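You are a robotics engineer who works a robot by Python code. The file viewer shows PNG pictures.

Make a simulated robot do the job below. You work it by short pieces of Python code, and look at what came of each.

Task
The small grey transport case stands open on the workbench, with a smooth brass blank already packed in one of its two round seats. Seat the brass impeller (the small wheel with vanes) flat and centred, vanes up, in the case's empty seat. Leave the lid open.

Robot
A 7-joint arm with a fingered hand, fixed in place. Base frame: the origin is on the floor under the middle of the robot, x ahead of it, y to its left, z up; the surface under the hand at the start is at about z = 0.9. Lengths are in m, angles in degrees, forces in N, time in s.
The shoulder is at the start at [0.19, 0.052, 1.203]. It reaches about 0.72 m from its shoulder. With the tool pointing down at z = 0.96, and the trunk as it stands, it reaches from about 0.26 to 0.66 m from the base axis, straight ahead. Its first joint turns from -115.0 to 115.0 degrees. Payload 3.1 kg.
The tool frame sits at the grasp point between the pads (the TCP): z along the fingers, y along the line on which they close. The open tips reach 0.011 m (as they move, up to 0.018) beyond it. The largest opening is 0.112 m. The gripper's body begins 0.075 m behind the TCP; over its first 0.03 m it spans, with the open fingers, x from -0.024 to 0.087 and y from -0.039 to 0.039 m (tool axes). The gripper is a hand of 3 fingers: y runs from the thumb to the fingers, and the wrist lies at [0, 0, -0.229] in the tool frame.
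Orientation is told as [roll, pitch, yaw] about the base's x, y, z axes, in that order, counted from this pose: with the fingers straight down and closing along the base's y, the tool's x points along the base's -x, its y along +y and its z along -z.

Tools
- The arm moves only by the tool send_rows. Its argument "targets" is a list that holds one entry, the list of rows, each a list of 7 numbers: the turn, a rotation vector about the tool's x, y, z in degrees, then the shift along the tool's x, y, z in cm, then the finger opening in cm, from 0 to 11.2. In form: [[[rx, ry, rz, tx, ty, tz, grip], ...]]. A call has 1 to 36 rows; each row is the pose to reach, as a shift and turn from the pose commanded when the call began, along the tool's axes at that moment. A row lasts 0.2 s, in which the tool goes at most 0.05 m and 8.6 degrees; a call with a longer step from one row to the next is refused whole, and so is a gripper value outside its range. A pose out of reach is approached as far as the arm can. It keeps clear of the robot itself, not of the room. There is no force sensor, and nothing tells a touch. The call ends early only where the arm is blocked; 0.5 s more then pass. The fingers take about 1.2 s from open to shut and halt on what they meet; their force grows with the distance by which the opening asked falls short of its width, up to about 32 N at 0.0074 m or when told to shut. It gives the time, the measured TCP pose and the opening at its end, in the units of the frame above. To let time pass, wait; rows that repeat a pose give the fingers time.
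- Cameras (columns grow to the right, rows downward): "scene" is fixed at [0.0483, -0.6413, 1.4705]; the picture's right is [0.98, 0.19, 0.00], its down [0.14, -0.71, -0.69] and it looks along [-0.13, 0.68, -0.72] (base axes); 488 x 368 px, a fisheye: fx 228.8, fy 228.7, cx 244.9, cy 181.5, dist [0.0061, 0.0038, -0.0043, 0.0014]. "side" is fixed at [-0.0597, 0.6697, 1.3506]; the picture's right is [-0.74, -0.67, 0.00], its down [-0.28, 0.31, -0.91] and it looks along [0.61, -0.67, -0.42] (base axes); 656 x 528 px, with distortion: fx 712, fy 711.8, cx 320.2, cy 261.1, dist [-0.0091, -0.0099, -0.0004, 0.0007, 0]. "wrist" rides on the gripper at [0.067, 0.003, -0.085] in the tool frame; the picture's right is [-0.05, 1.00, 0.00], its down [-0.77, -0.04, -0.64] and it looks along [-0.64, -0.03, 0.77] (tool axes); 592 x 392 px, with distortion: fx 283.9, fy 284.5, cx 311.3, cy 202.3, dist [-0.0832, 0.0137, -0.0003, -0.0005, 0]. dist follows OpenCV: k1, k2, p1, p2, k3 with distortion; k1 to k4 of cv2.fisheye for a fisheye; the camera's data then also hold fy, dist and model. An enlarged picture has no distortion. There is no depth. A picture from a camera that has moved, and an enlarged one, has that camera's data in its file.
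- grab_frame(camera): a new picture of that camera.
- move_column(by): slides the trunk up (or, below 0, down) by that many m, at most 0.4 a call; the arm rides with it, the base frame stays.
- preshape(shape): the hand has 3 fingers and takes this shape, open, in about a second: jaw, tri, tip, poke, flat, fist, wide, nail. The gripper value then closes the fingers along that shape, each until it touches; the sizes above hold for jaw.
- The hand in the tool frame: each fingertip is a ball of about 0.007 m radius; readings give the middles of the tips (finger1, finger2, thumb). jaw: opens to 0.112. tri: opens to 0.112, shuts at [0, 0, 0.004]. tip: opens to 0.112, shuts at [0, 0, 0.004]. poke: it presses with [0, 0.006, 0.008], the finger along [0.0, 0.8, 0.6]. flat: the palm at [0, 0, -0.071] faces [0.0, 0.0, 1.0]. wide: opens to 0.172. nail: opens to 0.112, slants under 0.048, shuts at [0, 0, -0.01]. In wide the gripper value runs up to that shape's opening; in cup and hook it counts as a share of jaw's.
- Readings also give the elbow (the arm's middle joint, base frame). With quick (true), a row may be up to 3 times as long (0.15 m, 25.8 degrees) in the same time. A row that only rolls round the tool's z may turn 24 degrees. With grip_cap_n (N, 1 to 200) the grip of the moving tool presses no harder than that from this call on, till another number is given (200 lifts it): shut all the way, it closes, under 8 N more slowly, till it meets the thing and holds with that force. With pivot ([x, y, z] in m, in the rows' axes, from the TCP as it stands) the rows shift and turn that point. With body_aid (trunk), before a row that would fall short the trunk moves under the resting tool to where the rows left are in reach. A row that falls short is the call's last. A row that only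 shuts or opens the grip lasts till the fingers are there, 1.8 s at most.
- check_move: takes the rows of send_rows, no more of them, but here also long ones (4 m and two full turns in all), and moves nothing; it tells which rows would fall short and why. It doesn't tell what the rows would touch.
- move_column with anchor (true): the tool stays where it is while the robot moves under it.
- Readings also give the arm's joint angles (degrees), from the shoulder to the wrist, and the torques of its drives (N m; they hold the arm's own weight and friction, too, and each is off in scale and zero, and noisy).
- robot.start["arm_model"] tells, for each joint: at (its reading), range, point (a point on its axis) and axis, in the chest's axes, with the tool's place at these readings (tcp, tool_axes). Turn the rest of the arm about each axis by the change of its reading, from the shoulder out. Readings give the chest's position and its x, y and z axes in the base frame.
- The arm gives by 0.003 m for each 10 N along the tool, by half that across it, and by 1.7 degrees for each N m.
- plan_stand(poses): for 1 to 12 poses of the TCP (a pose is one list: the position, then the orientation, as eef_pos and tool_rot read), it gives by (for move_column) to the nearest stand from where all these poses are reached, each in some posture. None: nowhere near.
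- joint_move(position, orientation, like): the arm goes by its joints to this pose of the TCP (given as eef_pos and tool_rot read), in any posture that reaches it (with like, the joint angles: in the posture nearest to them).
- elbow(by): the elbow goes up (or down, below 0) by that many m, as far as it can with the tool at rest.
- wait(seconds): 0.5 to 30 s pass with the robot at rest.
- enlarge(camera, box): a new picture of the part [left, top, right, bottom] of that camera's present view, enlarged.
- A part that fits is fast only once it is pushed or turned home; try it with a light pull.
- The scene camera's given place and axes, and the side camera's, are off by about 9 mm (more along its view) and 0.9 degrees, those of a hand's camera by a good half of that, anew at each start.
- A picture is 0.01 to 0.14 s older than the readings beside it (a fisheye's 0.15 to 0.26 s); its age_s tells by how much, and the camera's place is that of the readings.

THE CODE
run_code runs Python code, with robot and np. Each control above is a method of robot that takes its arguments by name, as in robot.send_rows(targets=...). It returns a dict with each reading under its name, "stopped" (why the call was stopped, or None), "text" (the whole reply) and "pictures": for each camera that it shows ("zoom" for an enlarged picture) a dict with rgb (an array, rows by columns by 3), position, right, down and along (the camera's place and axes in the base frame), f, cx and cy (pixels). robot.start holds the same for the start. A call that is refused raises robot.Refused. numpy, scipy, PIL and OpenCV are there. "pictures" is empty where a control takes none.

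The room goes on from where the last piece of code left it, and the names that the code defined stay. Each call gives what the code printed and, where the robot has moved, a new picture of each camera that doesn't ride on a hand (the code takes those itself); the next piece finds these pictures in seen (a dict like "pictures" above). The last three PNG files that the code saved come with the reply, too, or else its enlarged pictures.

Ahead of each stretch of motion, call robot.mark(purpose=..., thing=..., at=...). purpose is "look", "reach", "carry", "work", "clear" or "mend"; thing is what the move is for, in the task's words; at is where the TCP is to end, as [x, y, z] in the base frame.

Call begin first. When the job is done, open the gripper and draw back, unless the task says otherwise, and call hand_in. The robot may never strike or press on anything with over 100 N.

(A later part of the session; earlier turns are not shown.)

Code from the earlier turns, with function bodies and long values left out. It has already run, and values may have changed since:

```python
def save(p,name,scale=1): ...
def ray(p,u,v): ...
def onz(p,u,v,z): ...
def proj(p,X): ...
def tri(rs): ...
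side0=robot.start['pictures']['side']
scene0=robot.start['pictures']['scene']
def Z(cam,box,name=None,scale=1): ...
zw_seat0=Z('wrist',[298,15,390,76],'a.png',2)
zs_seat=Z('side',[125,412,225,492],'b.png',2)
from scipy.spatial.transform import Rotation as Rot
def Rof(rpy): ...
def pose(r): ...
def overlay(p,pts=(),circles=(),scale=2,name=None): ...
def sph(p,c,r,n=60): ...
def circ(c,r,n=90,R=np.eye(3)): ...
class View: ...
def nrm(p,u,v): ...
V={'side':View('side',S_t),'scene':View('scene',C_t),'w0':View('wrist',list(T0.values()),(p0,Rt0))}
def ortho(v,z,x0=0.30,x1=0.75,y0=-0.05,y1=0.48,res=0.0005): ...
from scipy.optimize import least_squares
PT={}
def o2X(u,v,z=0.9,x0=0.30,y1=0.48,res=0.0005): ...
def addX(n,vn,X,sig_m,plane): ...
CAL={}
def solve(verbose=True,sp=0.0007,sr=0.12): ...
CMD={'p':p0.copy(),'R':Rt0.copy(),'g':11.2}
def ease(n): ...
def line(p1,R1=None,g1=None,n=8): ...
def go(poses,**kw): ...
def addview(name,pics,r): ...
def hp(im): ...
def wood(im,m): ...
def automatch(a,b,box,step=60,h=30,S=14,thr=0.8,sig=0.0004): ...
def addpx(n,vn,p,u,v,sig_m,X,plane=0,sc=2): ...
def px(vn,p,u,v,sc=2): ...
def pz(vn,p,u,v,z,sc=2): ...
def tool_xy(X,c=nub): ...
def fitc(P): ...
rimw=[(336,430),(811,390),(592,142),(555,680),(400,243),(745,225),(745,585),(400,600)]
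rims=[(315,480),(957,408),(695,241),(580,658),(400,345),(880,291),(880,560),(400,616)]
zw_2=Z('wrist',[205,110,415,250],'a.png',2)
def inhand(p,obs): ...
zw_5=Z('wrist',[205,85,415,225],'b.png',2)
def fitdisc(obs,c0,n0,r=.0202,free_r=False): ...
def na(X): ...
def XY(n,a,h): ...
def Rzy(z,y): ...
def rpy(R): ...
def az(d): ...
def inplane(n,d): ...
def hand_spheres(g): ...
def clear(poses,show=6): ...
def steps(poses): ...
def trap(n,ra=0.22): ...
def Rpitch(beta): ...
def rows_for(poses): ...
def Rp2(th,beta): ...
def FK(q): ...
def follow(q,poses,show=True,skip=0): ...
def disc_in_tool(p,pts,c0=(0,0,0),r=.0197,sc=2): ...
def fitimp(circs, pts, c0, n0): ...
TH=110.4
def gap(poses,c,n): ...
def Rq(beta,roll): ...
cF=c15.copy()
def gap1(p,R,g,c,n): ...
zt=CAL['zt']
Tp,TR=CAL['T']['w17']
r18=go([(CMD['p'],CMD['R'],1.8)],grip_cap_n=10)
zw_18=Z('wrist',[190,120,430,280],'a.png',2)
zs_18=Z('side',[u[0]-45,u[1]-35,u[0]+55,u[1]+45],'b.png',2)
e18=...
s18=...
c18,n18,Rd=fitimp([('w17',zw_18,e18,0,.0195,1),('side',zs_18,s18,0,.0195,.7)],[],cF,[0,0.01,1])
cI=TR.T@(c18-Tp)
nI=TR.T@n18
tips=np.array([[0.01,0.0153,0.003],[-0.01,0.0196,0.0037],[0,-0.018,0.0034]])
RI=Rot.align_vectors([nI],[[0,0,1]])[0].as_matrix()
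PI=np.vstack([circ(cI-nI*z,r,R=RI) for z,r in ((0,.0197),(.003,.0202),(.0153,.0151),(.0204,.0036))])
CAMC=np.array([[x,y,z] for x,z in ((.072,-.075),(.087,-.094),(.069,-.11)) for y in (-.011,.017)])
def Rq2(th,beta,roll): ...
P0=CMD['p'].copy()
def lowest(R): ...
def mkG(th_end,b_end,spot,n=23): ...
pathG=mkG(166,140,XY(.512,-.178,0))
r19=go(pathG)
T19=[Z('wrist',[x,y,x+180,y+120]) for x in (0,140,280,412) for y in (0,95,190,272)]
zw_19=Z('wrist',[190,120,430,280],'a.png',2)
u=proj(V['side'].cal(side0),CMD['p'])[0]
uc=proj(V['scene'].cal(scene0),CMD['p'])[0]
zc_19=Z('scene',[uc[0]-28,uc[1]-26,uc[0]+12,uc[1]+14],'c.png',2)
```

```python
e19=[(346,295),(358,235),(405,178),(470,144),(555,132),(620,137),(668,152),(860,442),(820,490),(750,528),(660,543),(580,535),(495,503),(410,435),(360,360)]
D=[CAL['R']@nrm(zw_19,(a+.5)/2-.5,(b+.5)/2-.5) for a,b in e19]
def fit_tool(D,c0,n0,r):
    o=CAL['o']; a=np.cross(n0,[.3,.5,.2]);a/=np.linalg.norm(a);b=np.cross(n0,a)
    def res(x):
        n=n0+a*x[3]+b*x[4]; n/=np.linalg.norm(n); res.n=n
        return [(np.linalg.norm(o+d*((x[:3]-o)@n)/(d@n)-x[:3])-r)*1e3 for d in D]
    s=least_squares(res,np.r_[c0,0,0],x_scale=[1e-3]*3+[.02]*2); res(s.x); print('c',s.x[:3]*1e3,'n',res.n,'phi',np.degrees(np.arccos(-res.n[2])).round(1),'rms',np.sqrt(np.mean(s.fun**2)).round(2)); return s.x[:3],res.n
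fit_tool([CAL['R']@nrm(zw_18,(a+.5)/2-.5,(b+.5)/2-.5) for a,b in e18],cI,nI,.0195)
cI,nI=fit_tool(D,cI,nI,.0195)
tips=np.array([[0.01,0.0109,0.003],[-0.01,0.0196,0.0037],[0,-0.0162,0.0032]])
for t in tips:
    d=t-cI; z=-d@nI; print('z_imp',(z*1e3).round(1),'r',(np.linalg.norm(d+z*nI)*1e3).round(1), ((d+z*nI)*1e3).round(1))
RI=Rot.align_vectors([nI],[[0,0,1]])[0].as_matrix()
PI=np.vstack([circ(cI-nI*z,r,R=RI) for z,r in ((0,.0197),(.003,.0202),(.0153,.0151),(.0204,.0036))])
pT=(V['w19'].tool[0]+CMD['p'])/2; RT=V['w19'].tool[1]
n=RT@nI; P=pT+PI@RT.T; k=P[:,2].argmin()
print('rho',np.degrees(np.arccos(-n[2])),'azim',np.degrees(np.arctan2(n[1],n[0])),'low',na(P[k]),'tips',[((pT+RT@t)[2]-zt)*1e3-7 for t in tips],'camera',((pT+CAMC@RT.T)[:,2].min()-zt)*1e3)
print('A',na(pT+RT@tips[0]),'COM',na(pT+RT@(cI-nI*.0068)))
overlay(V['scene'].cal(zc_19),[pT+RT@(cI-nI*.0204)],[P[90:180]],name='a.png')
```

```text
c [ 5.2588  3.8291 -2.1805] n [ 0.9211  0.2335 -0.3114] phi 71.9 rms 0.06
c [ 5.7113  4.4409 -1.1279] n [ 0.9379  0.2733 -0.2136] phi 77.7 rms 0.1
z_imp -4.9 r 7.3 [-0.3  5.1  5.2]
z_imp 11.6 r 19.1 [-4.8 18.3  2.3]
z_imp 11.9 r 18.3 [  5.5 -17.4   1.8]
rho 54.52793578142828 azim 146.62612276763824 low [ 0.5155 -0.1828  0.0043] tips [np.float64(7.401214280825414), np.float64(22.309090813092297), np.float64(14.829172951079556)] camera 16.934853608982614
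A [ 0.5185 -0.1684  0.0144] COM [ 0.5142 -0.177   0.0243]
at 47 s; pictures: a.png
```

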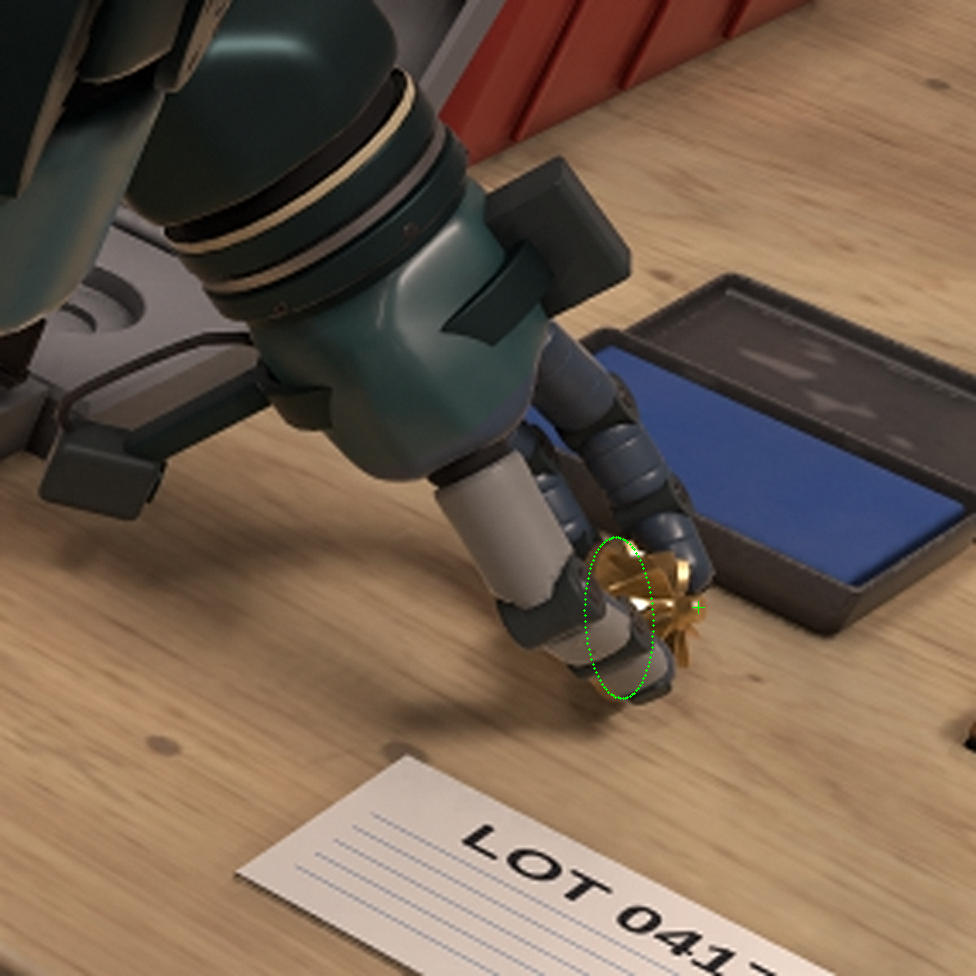

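```python
pa=CMD['p']+np.array([0,0,-.0048]); pb=pa+az(147)*.005+np.array([0,0,-.0008]); R=CMD['R']
seq=[(CMD['p']+np.array([0,0,-.0024]),R,1.8),(pa,R,1.8),((pa+pb)/2,R,1.8),(pb,R,1.8),(pb,R,1.8)]
r20=go(seq)
zw_20=Z('wrist',[190,120,430,280],'a.png',2)
zc_20=Z('scene',[uc[0]-14,uc[1]-14,uc[0]+12,uc[1]+12],'c.png',2)
```

```text
time: 47.7
eef_pos: [0.4919, 0.2209, 0.919]
tool_rot: [0.3, -50.0, -13.8]
opening: 0.0211
shape: jaw
fingertips: [[0.0101, 0.0109, 0.003], [-0.0104, 0.0196, 0.0037], [0.0001, -0.0162, 0.0032]]
joint angles: [20.0, -87.4, 68.7, 93.3, -83.9, 49.6, 66.9]
joint torques: [-0.72, -0.08, -12.06, -1.9, -0.1, 0.21, 0.07]
elbow: [0.281, 0.1667, 1.2709]
joints allow a turn about the tool's z of: [160.0, -270.0]
trunk travel left (down, up): [-0.796, 0.194]
chest position: [0.0011, 0.0032, 1.2191]
chest axes: [[1.0, -0.0001, -0.0012], [0.0001, 1.0, -0.0019], [0.0012, 0.0019, 1.0]]
cmd [0.4917 0.2217 0.9185] stopped None
at 48 s; pictures: scene, side, a.png, c.png
```

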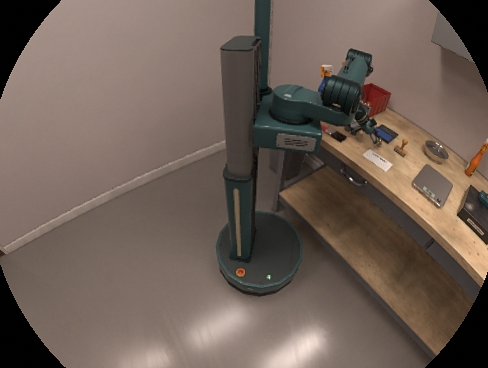

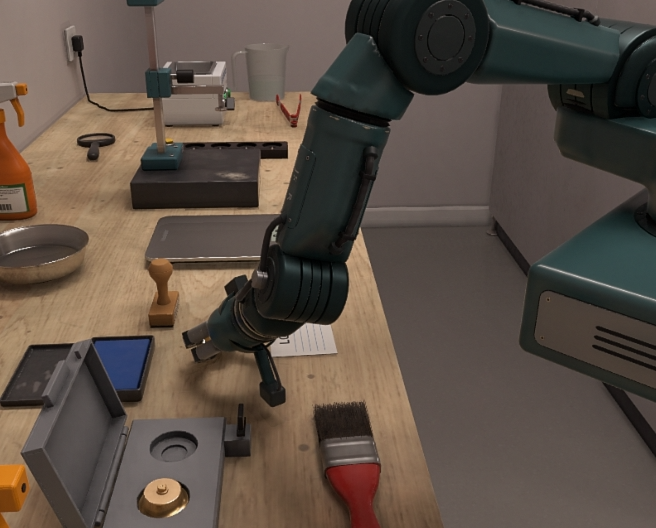

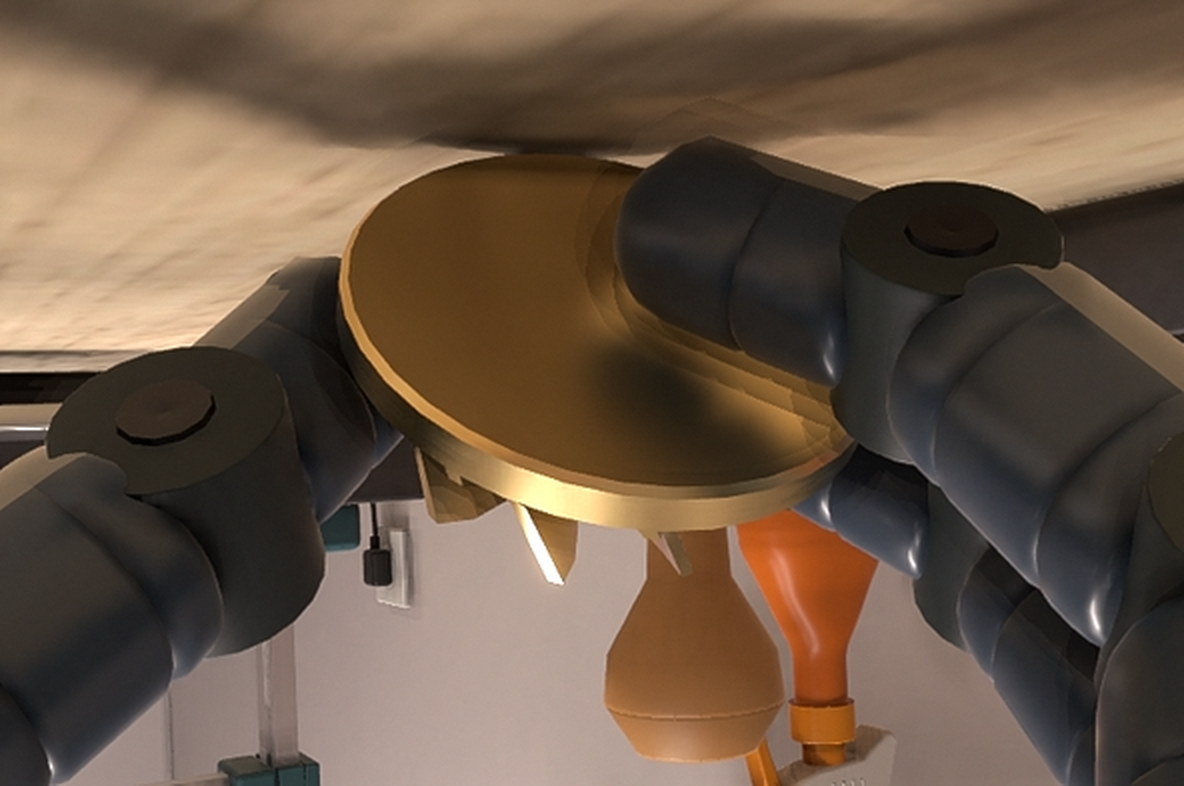

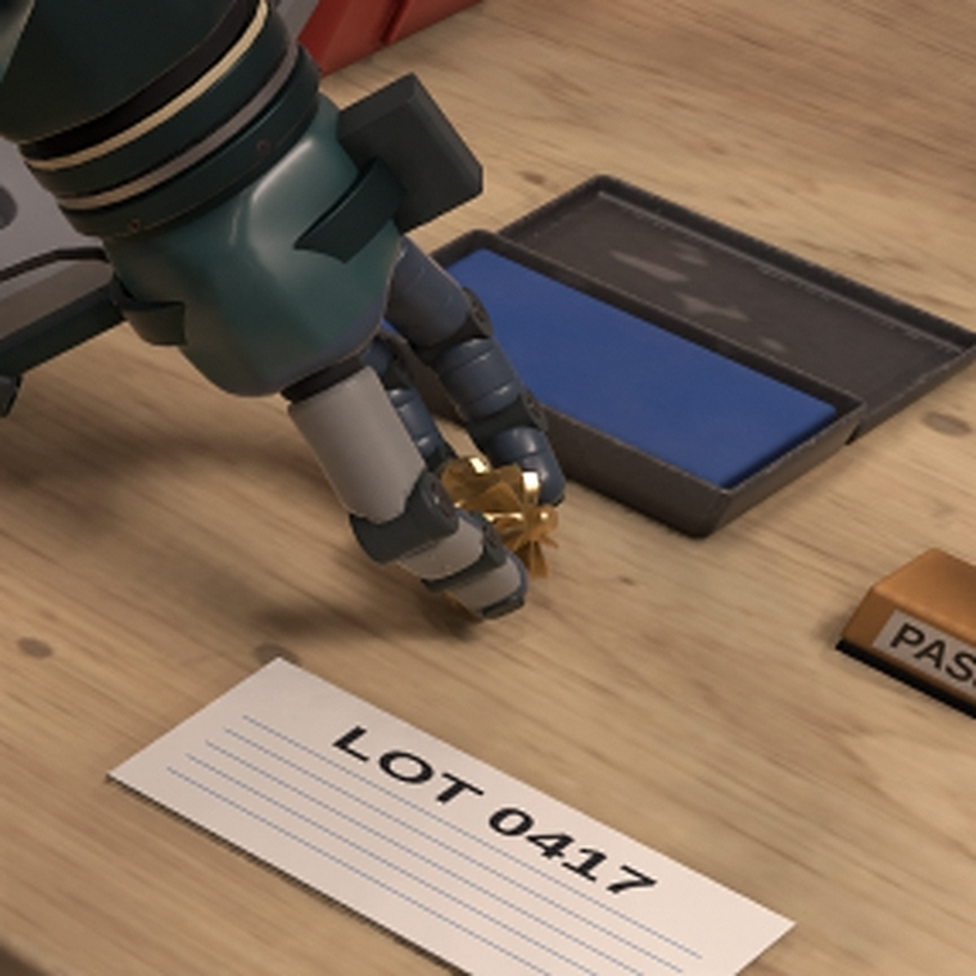

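```python
r21=go([(CMD['p'],CMD['R'],g) for g in (3.0,4.0,5.2,6.6,6.6)])
zw_21=Z('wrist',[160,90,460,290],'a.png',2)
zc_21=Z('scene',[uc[0]-14,uc[1]-14,uc[0]+12,uc[1]+12],'c.png',2)
```

```text
time: 50.3
eef_pos: [0.492, 0.221, 0.9188]
tool_rot: [0.3, -50.0, -13.7]
opening: 0.0641
shape: jaw
fingertips: [[0.0096, 0.0384, 0.004], [-0.01, 0.0395, 0.0033], [0.0003, -0.0402, 0.0029]]
joint angles: [20.0, -87.4, 68.7, 93.3, -83.9, 49.5, 66.9]
joint torques: [-0.54, -0.05, -13.05, -1.97, -0.16, 0.44, 0.06]
elbow: [0.281, 0.1667, 1.2709]
joints allow a turn about the tool's z of: [160.0, -270.0]
trunk travel left (down, up): [-0.796, 0.194]
chest position: [0.0012, 0.0033, 1.2191]
chest axes: [[1.0, 0.0, -0.0012], [0.0, 1.0, -0.002], [0.0012, 0.002, 1.0]]
cmd [0.4917 0.2217 0.9185] stopped None
at 50 s; pictures: scene, side, a.png, c.png
```

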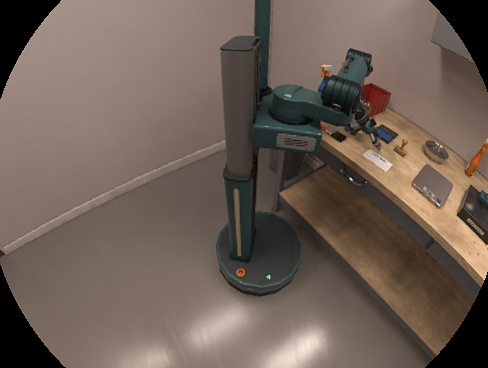

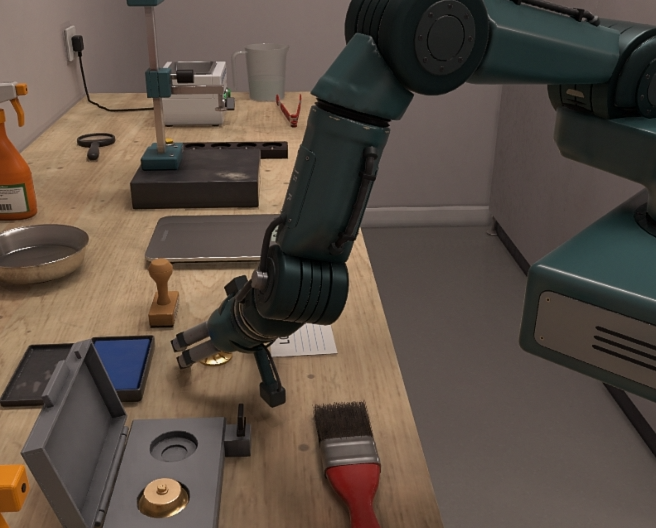

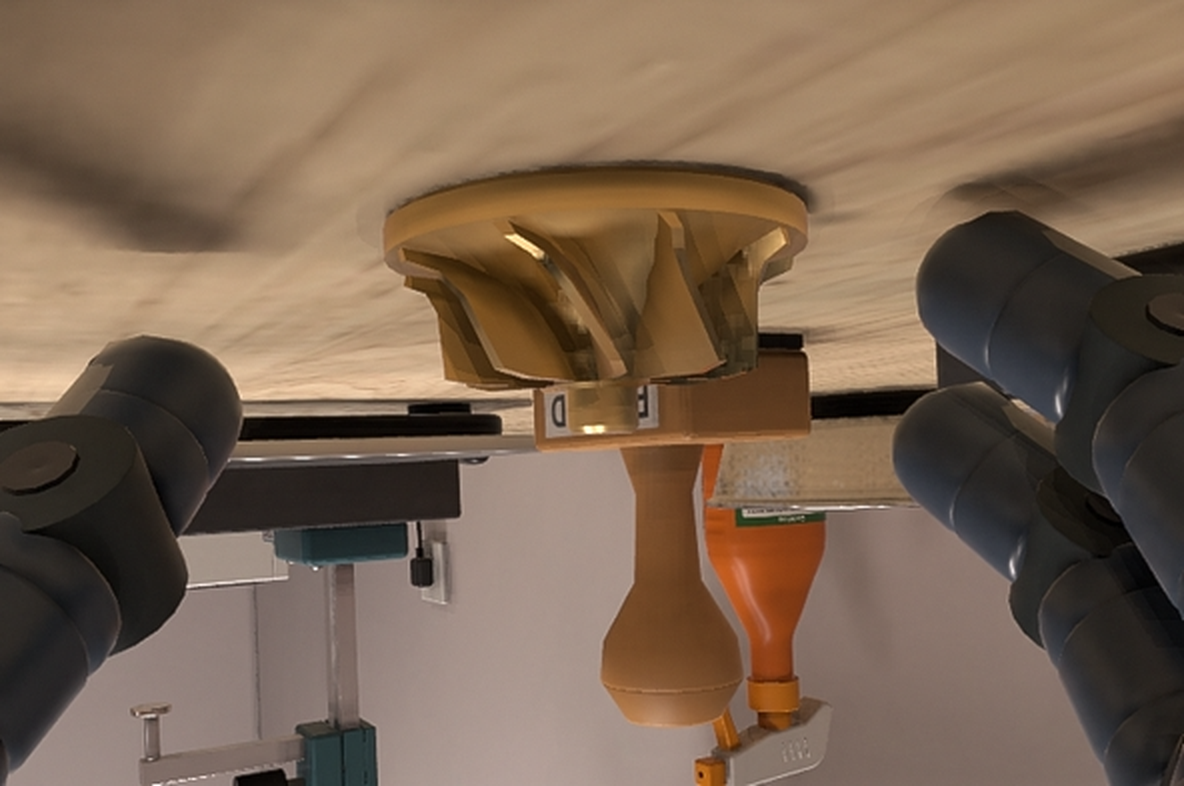

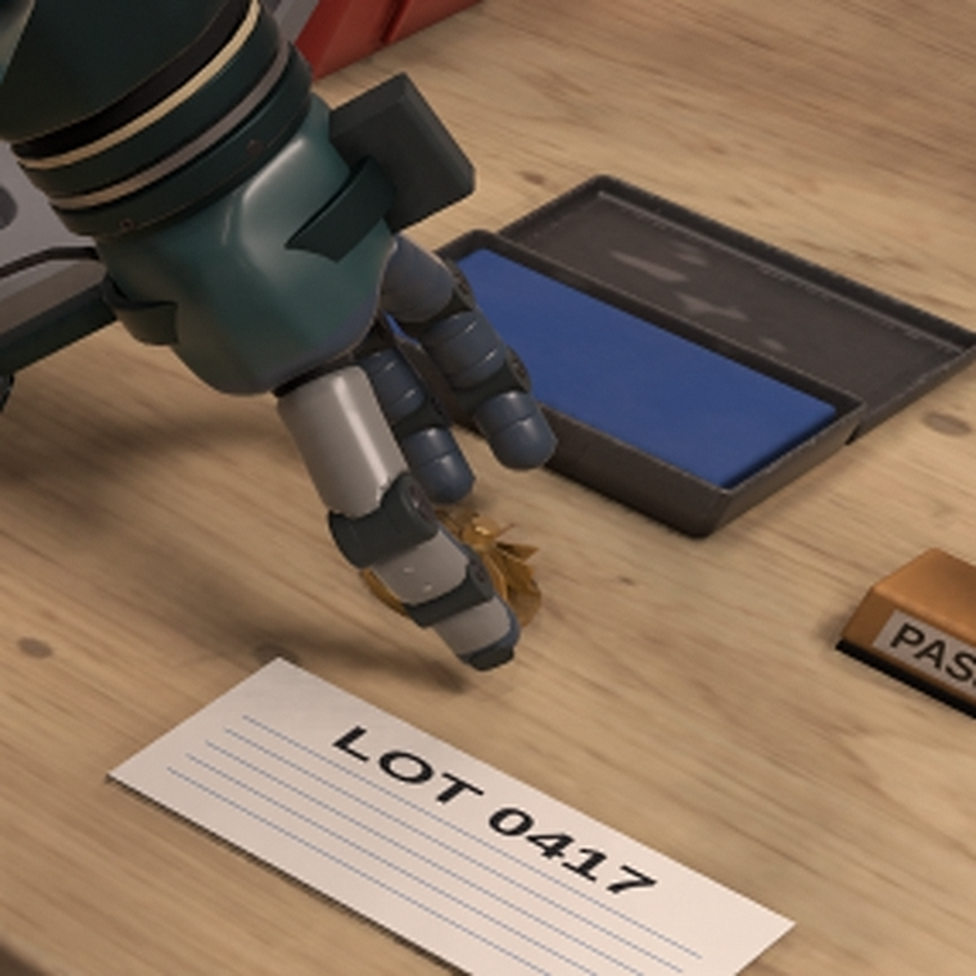

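```python
T21=[Z('wrist',[x,y,x+180,y+120]) for x in (0,140,280,412) for y in (0,95,190,272)]
addview('w21',T21,r21)
zs_21=Z('side',[180,325,250,381],'b.png',2)
print(tri([px('w21',zw_21,602,431),px('scene',zc_21,484,521)]))
cU,nU,Rd=fitimp([('w21',zw_21,[(385,243),(410,226),(500,211),(600,207),(700,211),(780,220),(807,233)],.003,.0202,.2)],[('w21',zw_21,(602,431),.0204),('scene',zc_21,(484,521),.0204)],XY(.51,-.165,0),[0,0.001,-1])
```

```text
w21 tool [0.4917 0.2211 0.9196] [0.492  0.221  0.9188] [0.4915 0.2213 0.9204]
(array([0.4934, 0.224 , 0.9213]), [np.float64(6.504429787069414e-05), np.float64(6.504429787062379e-05)])
centre [0.4932 0.2248 0.9009] [ 0.514  -0.1719  0.0004] tilt 177.6 azim 102.4 rms 0.08 low: face -0.4 rim 2.6 vane 14.9
at 50 s; pictures: b.png
```

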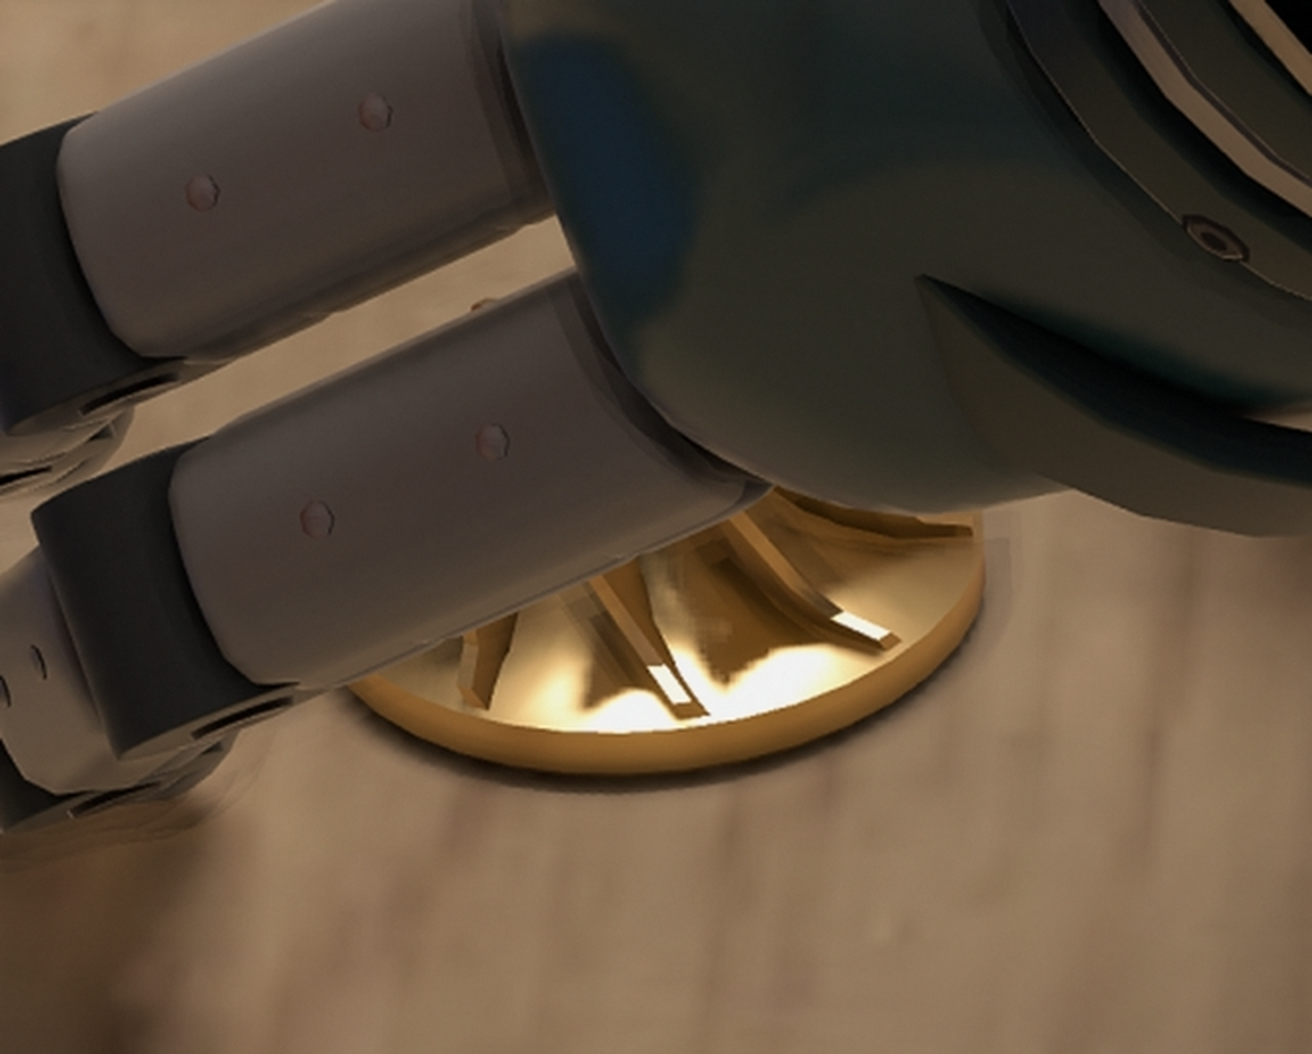

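```python
print(fitc([pz('side',zs_21,*q,zt+.003) for q in [(400,690),(480,718),(620,731),(760,715),(880,665),(965,590)]]))
cU=np.array([0.4933,0.2244,zt]); Rp=Rof([0,0,43])
pH=cU+np.array([0,0,.0175])-Rp@np.array([0,0.0012,0])
P0=CMD['p'].copy(); pathH=[]
for s in trap(14,.22):
    sm=s**1.6
    R=Rq2(166+(223-166)*sm,140+(90-140)*(1-(1-s)**1.4),0)
    pathH.append((P0+(pH-P0)*s+np.array([0,0,.010*np.sin(np.pi*s**.7)]),R,6.6+(4.2-6.6)*s**2))
print(rpy(pathH[-1][1])); steps(pathH); clear(pathH); follow(r21['joint angles'],pathH,skip=12)
print(np.array(gap(pathH,cU,np.array([0,0.001,-1.]))))
txt=robot.check_move(targets=[rows_for(pathH)])['text']; print(txt)
assert txt.startswith('every row')
robot.mark(purpose='reach',thing='brass impeller',at=[float(a) for a in pH.round(4)])
r22=go(pathH)
T22=[Z('wrist',[x,y,x+180,y+120]) for x in (0,140,280,412) for y in (0,95,190,272)]
addview('w22',T22,r22)
zw_22=Z('wrist',[205,110,415,250],'a.png',2)
u=proj(V['side'].cal(side0),CMD['p'])[0]; zs_22=Z('side',[u[0]-50,u[1]-40,u[0]+50,u[1]+40],'b.png',2)
zc_22=Z('scene',[uc[0]-14,uc[1]-14,uc[0]+12,uc[1]+12],'c.png',2)
```

```text
(array([0.4944, 0.2232]), np.float64(0.020468412831098546), np.float64(0.00010039960985611851))
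[ 0.  0. 43.]
max step 0.003 7.46 rows 14
[('bench', np.float64(2.1), 0, 0), ('pad', np.float64(24.3), 0, 5), ('brush', np.float64(30.6), 0, 17), ('latch', np.float64(30.6), 0, 17), ('case', np.float64(35.5), 0, 17), ('stamp', np.float64(46.4), 13, 13)]
12 [ -7. -28.  56.  93.   0.  30. -96.] min|j6| 29
13 [ -7. -28.  57.  93.  -0.  30. -98.] min|j6| 30
[11.  12.6 14.3 15.  15.1 14.8 14.2 13.4 12.2 10.8  9.   7.   5.5  4.9]
every row is in reach
fingertips at the last pose, as now bent (base frame): [[0.46, 0.245, 0.914], [0.475, 0.259, 0.914], [0.521, 0.194, 0.915]]
time: 53.6
eef_pos: [0.4947, 0.2228, 0.9181]
tool_rot: [0.0, -0.2, 43.1]
opening: 0.0427
shape: jaw
fingertips: [[0.0097, 0.0282, 0.005], [-0.0105, 0.0283, 0.0038], [0.0003, -0.029, 0.0032]]
joint angles: [-8.4, -25.9, 55.0, 95.1, 0.1, 29.6, -98.8]
joint torques: [0.0, -0.06, -13.12, -2.42, -0.03, -0.03, 0.1]
elbow: [0.375, 0.1404, 1.3296]
joints allow a turn about the tool's z of: [290.0, -80.0]
trunk travel left (down, up): [-0.796, 0.194]
chest position: [0.0029, 0.0026, 1.2203]
chest axes: [[1.0, 0.0, -0.0019], [0.0, 1.0, -0.0022], [0.0019, 0.0022, 1.0]]
cmd [0.4941 0.2235 0.918 ] stopped None
w22 tool [0.495  0.2236 0.9184] [0.4947 0.2228 0.9181] [0.4954 0.2244 0.9187]
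at 54 s; pictures: scene, side, a.png, b.png, c.png
```

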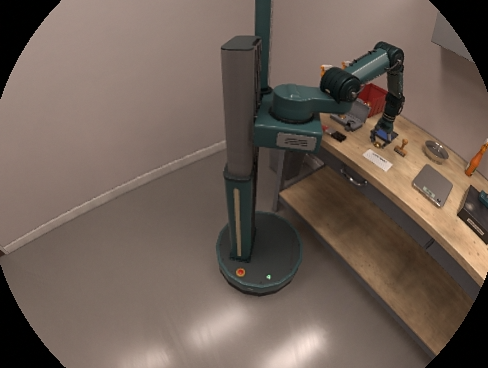

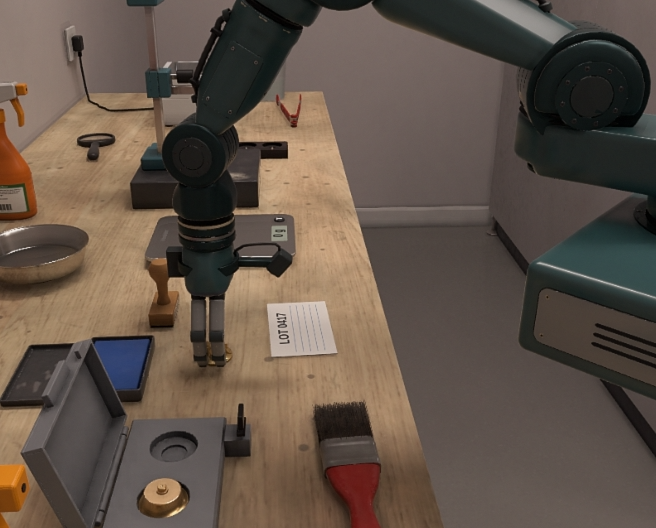

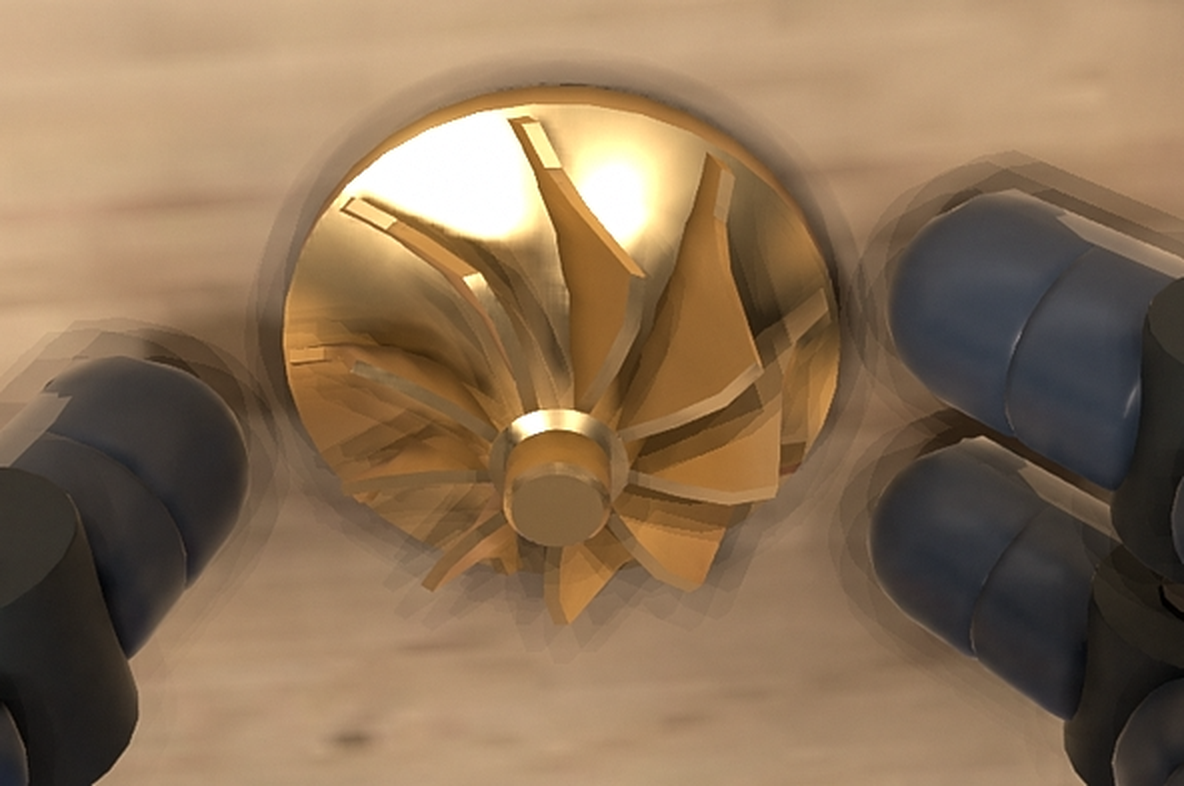

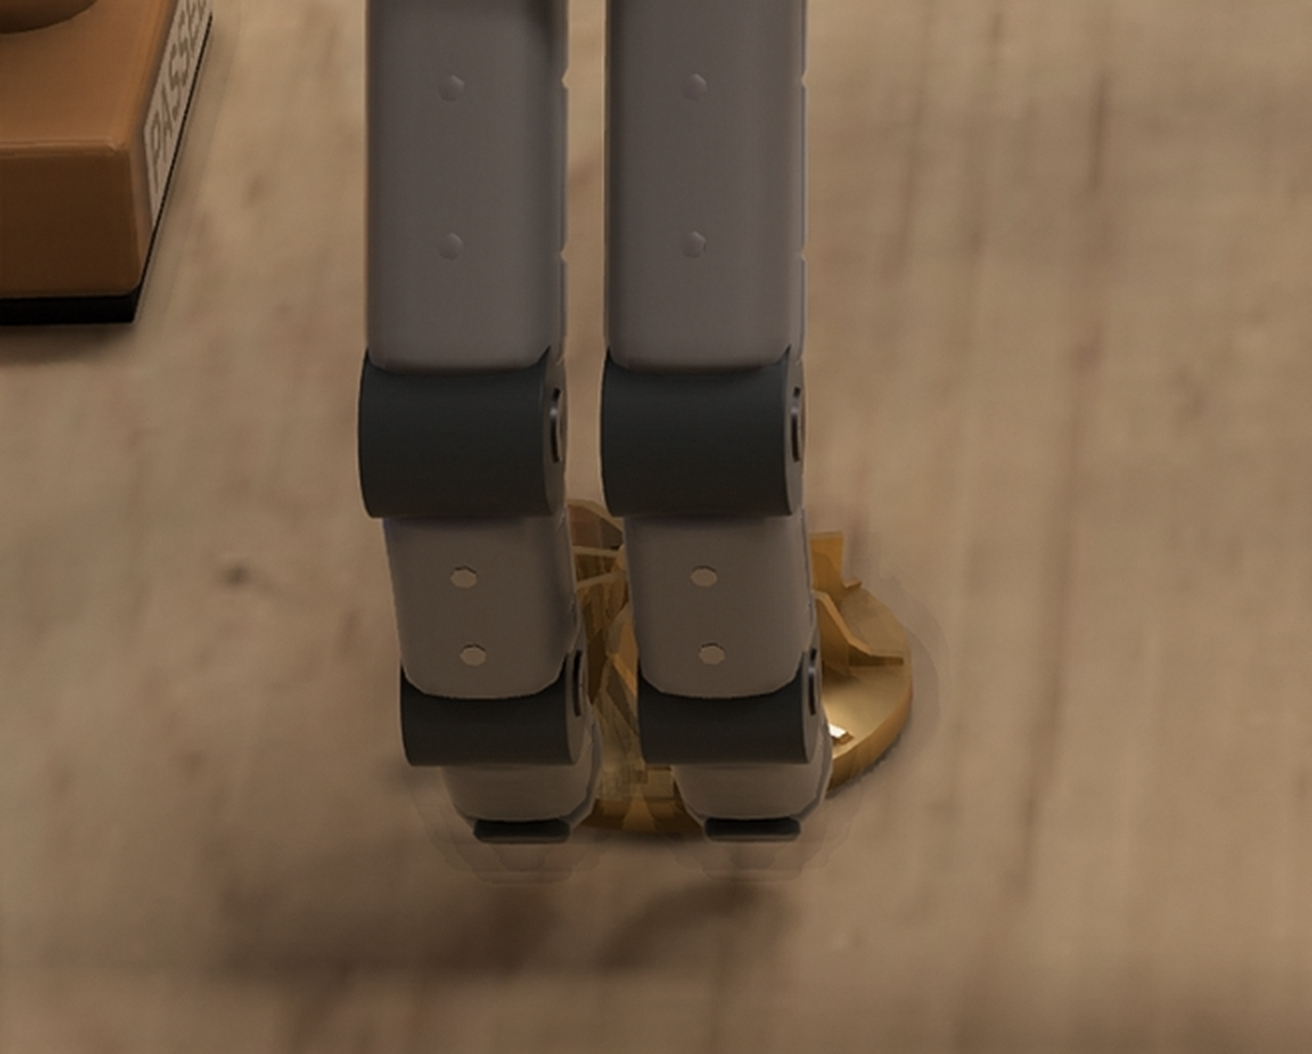

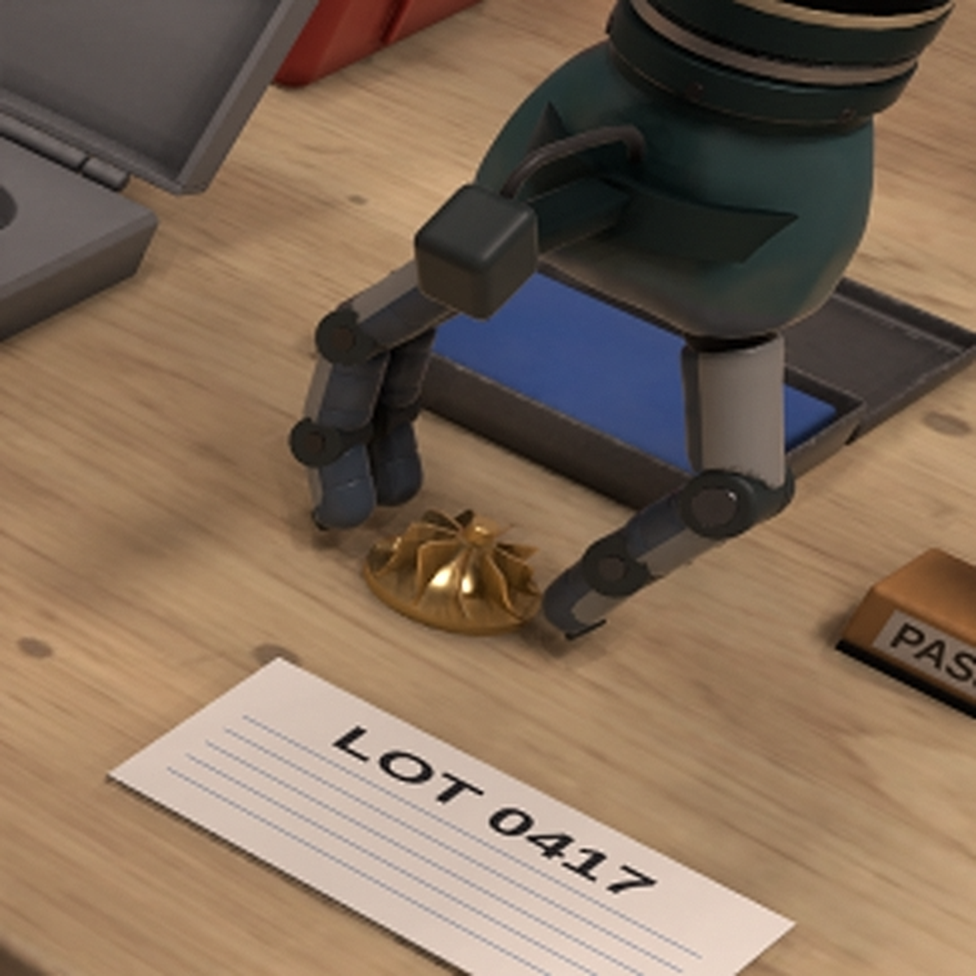

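```python
automatch('w22','w0',(0.40,0.62,0.12,0.36),step=30,h=22,thr=.7)
solve(); zt=CAL['zt']; Tp,TR=CAL['T']['w22']; print(Tp,Tp-CMD['p'],rpy(TR),'height',(Tp[2]-zt)*1e3)
def upright_in_tool(p,rim,nubpx,c0=(0,0,.016),level=True):
    o=CAL['o']; D=[CAL['R']@nrm(p,(a+.5)/2-.5,(b+.5)/2-.5) for a,b in rim]; dn=CAL['R']@nrm(p,(nubpx[0]+.5)/2-.5,(nubpx[1]+.5)/2-.5)
    def res(x):
        up=np.array([x[3],x[4],-1.]);up/=np.linalg.norm(up); c=x[:3]+up*.003
        return [(np.linalg.norm(o+d*((c-o)@up)/(d@up)-c)-.0202)*1e3 for d in D]+list(np.cross(x[:3]+up*.0204-o,dn)*2e3)+[x[3]*(100 if level else .1),x[4]*(100 if level else .1)]
    s=least_squares(res,np.r_[c0,0,0],x_scale=[1e-3]*3+[.02]*2); print('base centre in tool',(s.x[:3]*1e3).round(2),'tilt',np.degrees(s.x[3:]).round(1),'rms',np.sqrt(np.mean(s.fun**2)).round(2)); return s.x
rim22=[(284,330),(298,258),(345,192),(420,136),(500,108),(560,104),(640,114),(730,158),(795,220),(832,290),(840,350),(825,425),(790,480),(300,420),(340,484)]
x22=upright_in_tool(zw_22,rim22,(557,508)); upright_in_tool(zw_22,rim22,(557,508),level=False)
rim2=[(304,335),(320,255),(370,187),(440,136),(520,109),(580,106),(660,117),(750,160),(815,222),(852,292),(860,350),(843,425),(810,478),(320,420),(360,485)]
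upright_in_tool(zw_2,rim2,(577,512))
print(TR.T@(pz('w22',zw_22,557,508,zt+.0204)-Tp)*1e3)
# seat, from the wrist view taken over it and the side view
rim5=[(328,375),(345,295),(400,213),(480,162),(590,140),(690,161),(780,218),(838,295),(857,375),(345,455),(400,532)]
for z in (0.9195,0.9200,0.9205,0.921):
    print(z,fitc([pz('w5',zw_5,*a,z) for a in rim5]),fitc([pz('side',zs_seat,*a,z) for a in rims])[:2],fitc([pz('w0',zw_seat0,*a,z) for a in rimw])[:2])
print(CAL['T']['w5'][0],PT['k2']['X'],PT['k1']['X'],PT['blank']['X'],zt)
```

```text
w22 w0 24 [ 0.1357 -1.6389] [0.4426 0.5061]
side [ 0.4 -8.1 -1.5] [ 0.02  0.4  -0.19] sd [1.3 1.3 1.1] [0.05 0.04 0.09]
scene [-9.4 -6.9 -6.6] [ 0.23  0.33 -0.02] sd [2.4 2.4 2.4] [0.11 0.09 0.13]
wrist [-4.3  1.9  2.6] [0.09 0.73 0.25] sd [0.3 0.3 0.4] [0.07 0.07 0.1 ]
w0 [ 0.44  0.49 -0.12] [0.09 0.03 0.06]
w1 [-0.05 -0.93 -0.28] [-0.01 -0.06 -0.09]
w2 [-0.06  0.9   0.15] [ 0.02 -0.05 -0.04]
w5 [-0.21  0.17 -0.3 ] [ 0.02  0.04 -0.01]
w6 [-0.13 -0.82  0.38] [-0.05  0.01  0.04]
w10 [ 0.14 -0.4   0.22] [0.   0.01 0.03]
w11 [-0.28  0.67  0.85] [0.08 0.02 0.04]
w12 [ 1.2  -0.23 -0.67] [-0.01  0.    0.02]
w14 [0.16 0.17 0.36] [ 0.02  0.02 -0.  ]
w17 [0.01 0.13 0.11] [ 0.02 -0.    0.05]
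w19 [-0.  0. -0.] [-0. -0. -0.]
w21 [-0.  0.  0.] [-0.  0. -0.]
w22 [-1.   -0.03 -0.57] [ 0.01 -0.01 -0.03]
table 0.9006 0.0004 rms 0.42 tips [0.5 0.  0.3 0.3 0.7 0.8 0.6 0.7 1.  1.3 1.1 1.2]
[0.494  0.2235 0.9178] [-0.0001  0.     -0.0002] [-0.0295 -0.1895 43.0108] height 17.211389977014324
base centre in tool [ 0.03  0.08 16.86] tilt [0.1 0. ] rms 0.2
base centre in tool [-0.37  0.06 16.8 ] tilt [2.2 0.2] rms 0.08
base centre in tool [-0.14  1.45 16.78] tilt [ 0.1 -0. ] rms 0.14
[ 0.1507  0.1162 -3.1892]
0.9195 (array([0.3839, 0.366 ]), np.float64(0.02201044481944289), np.float64(0.00013408113147853458)) (array([0.3839, 0.3652]), np.float64(0.022007977470150198)) (array([0.3833, 0.3662]), np.float64(0.02191354220711604))
0.92 (array([0.3837, 0.3658]), np.float64(0.02191565788996994), np.float64(0.0001335037174890606)) (array([0.3834, 0.3655]), np.float64(0.02198236409439786)) (array([0.3833, 0.3661]), np.float64(0.02188229379624358))
0.9205 (array([0.3834, 0.3656]), np.float64(0.021820870960486093), np.float64(0.0001329263034995884)) (array([0.3829, 0.3659]), np.float64(0.021956750718644547)) (array([0.3832, 0.3661]), np.float64(0.02185104538537012))
0.921 (array([0.3832, 0.3655]), np.float64(0.02172608403101485), np.float64(0.0001323488895101207)) (array([0.3824, 0.3662]), np.float64(0.021931137342888995)) (array([0.3831, 0.366 ]), np.float64(0.021819796974505208))
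[0.3836 0.3631 0.953 ] [0.3805 0.3077 0.9211] [0.4426 0.3682 0.9196] [0.3368 0.4123 0.9331] 0.9005921296683643
at 54 s; pictures: none, as the robot has not moved
```

```python
pg=CMD['p']+np.array([0,0,-.0021])-Rp@np.array([0,0.0007,0])
r23=go([(pg,Rp,3.7),(pg,Rp,3.7),(pg,Rp,1.5)],grip_cap_n=10)
zw_23=Z('wrist',[205,110,415,250],'a.png',2)
zc_23=Z('scene',[uc[0]-14,uc[1]-14,uc[0]+12,uc[1]+12],'c.png',2)
```

```text
time: 55.5
eef_pos: [0.4934, 0.2236, 0.9158]
tool_rot: [0.0, -0.1, 43.1]
opening: 0.025
shape: jaw
fingertips: [[0.01, 0.018, 0.0049], [-0.0103, 0.0196, 0.0048], [-0.0001, -0.0209, 0.0027]]
joint angles: [-8.4, -25.9, 55.5, 94.8, 0.2, 29.5, -99.0]
joint torques: [-0.28, -0.14, -12.58, -2.59, -0.02, 0.03, 0.04]
elbow: [0.3755, 0.1393, 1.3282]
joints allow a turn about the tool's z of: [290.0, -80.0]
trunk travel left (down, up): [-0.796, 0.194]
chest position: [0.0028, 0.0025, 1.2203]
chest axes: [[1.0, 0.0, -0.0018], [0.0, 1.0, -0.0021], [0.0018, 0.0021, 1.0]]
cmd [0.4946 0.223  0.9159] stopped None
at 55 s; pictures: scene, side, a.png, c.png
```

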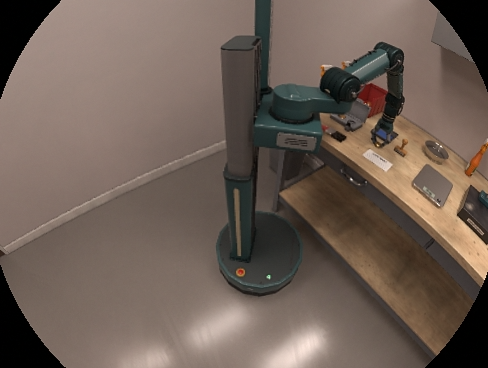

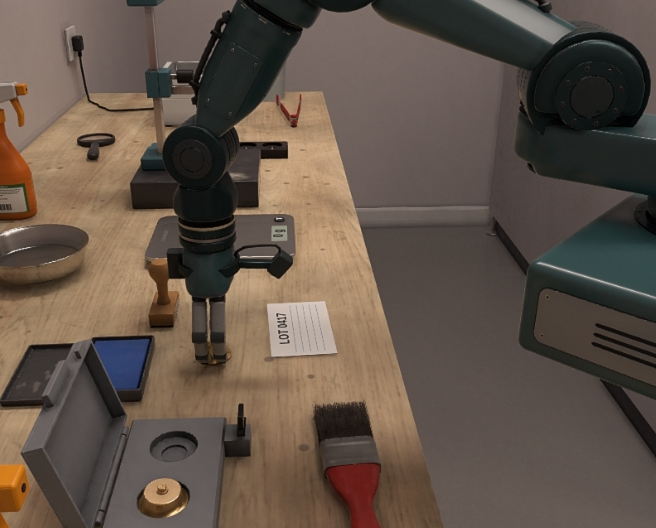

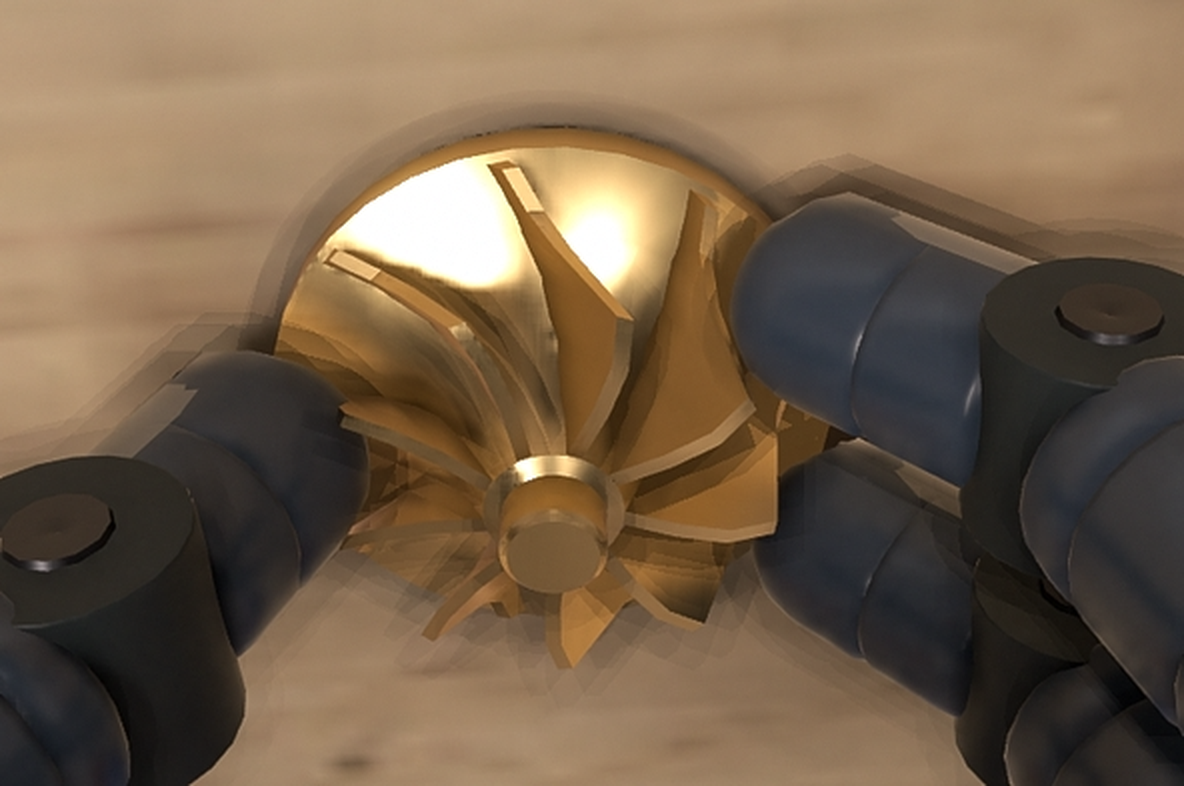

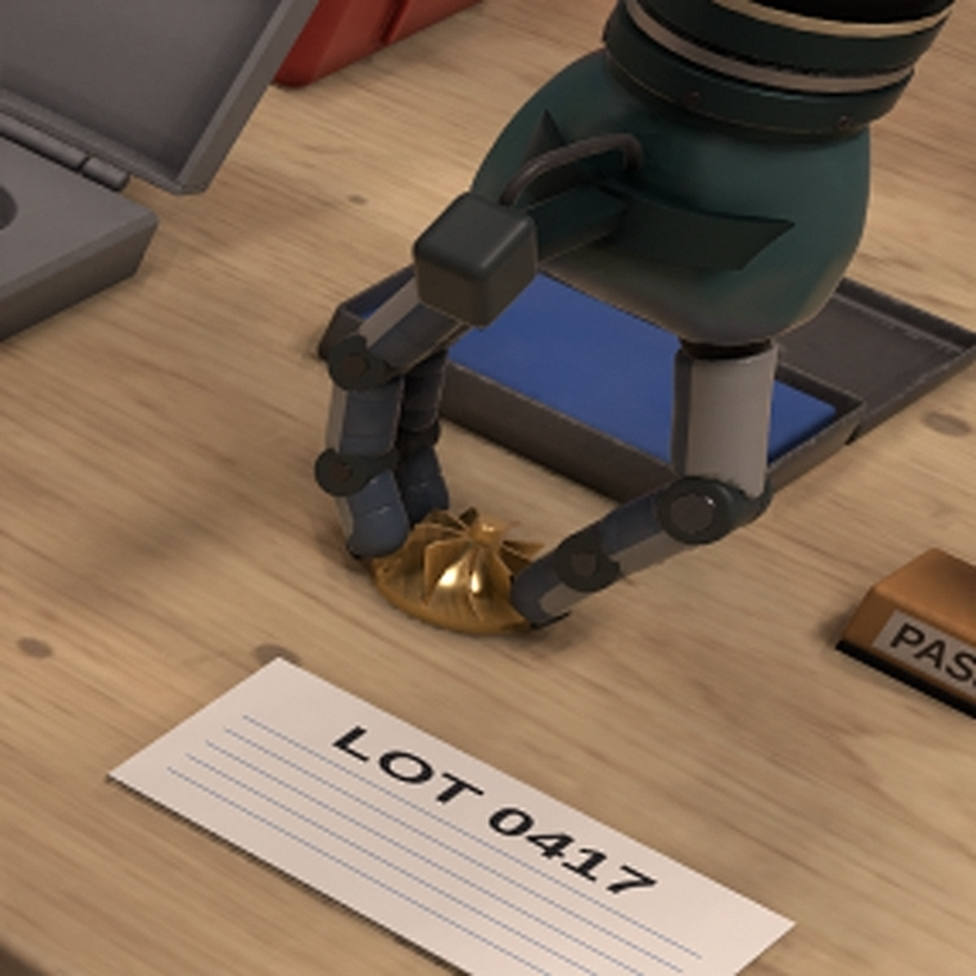

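```python
x23=upright_in_tool(zw_23,[(282,330),(305,265),(360,208),(440,166),(550,148),(640,159),(720,196),(828,428)],(553,555))
seat=np.array([0.3833,0.3657,0.9204])
robot.mark(purpose='carry',thing='brass impeller',at=[0.384,0.365,0.932])
P0=CMD['p'].copy(); q0=na(P0); pE=XY(.524,-.098,q0[2]+.004)
pathI=[(P0+(pE-P0)*np.array([s,s,min(1,(i+1)/2)]),Rp,1.5) for i,s in enumerate(np.r_[0,ease(8)])]
clear(pathI)
r24=go(pathI)
zw_24=Z('wrist',[205,110,415,250],'a.png',2)
u=proj(V['side'].cal(side0),CMD['p'])[0]; zs_24=Z('side',[u[0]-50,u[1]-40,u[0]+50,u[1]+40],'b.png',2)
```

```text
base centre in tool [-2.06 -0.4  15.08] tilt [-0.  0.] rms 0.15
[('bench', np.float64(5.3), 0, 0), ('latch', np.float64(21.3), 8, 3), ('case', np.float64(21.9), 8, 2), ('lid0', np.float64(28.3), 8, 8), ('lid1', np.float64(29.2), 8, 8), ('lid2', np.float64(34.0), 8, 8)]
time: 57.5
eef_pos: [0.4493, 0.2872, 0.92]
tool_rot: [0.0, -0.1, 43.1]
opening: 0.0236
shape: jaw
fingertips: [[0.0105, 0.0165, 0.0041], [-0.01, 0.0188, 0.0044], [-0.0006, -0.0189, 0.0036]]
joint angles: [-15.3, -28.9, 54.3, 95.8, 0.0, 29.6, -88.9]
joint torques: [-0.19, 0.1, -13.33, -3.08, 0.06, 0.06, -0.04]
elbow: [0.3475, 0.1802, 1.3295]
joints allow a turn about the tool's z of: [280.0, -90.0]
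trunk travel left (down, up): [-0.796, 0.194]
chest position: [0.002, 0.0036, 1.2208]
chest axes: [[1.0, 0.0, -0.0017], [0.0, 1.0, -0.0027], [0.0017, 0.0027, 1.0]]
cmd [0.4501 0.2857 0.9199] stopped None
at 58 s; pictures: scene, side, a.png, b.png
```

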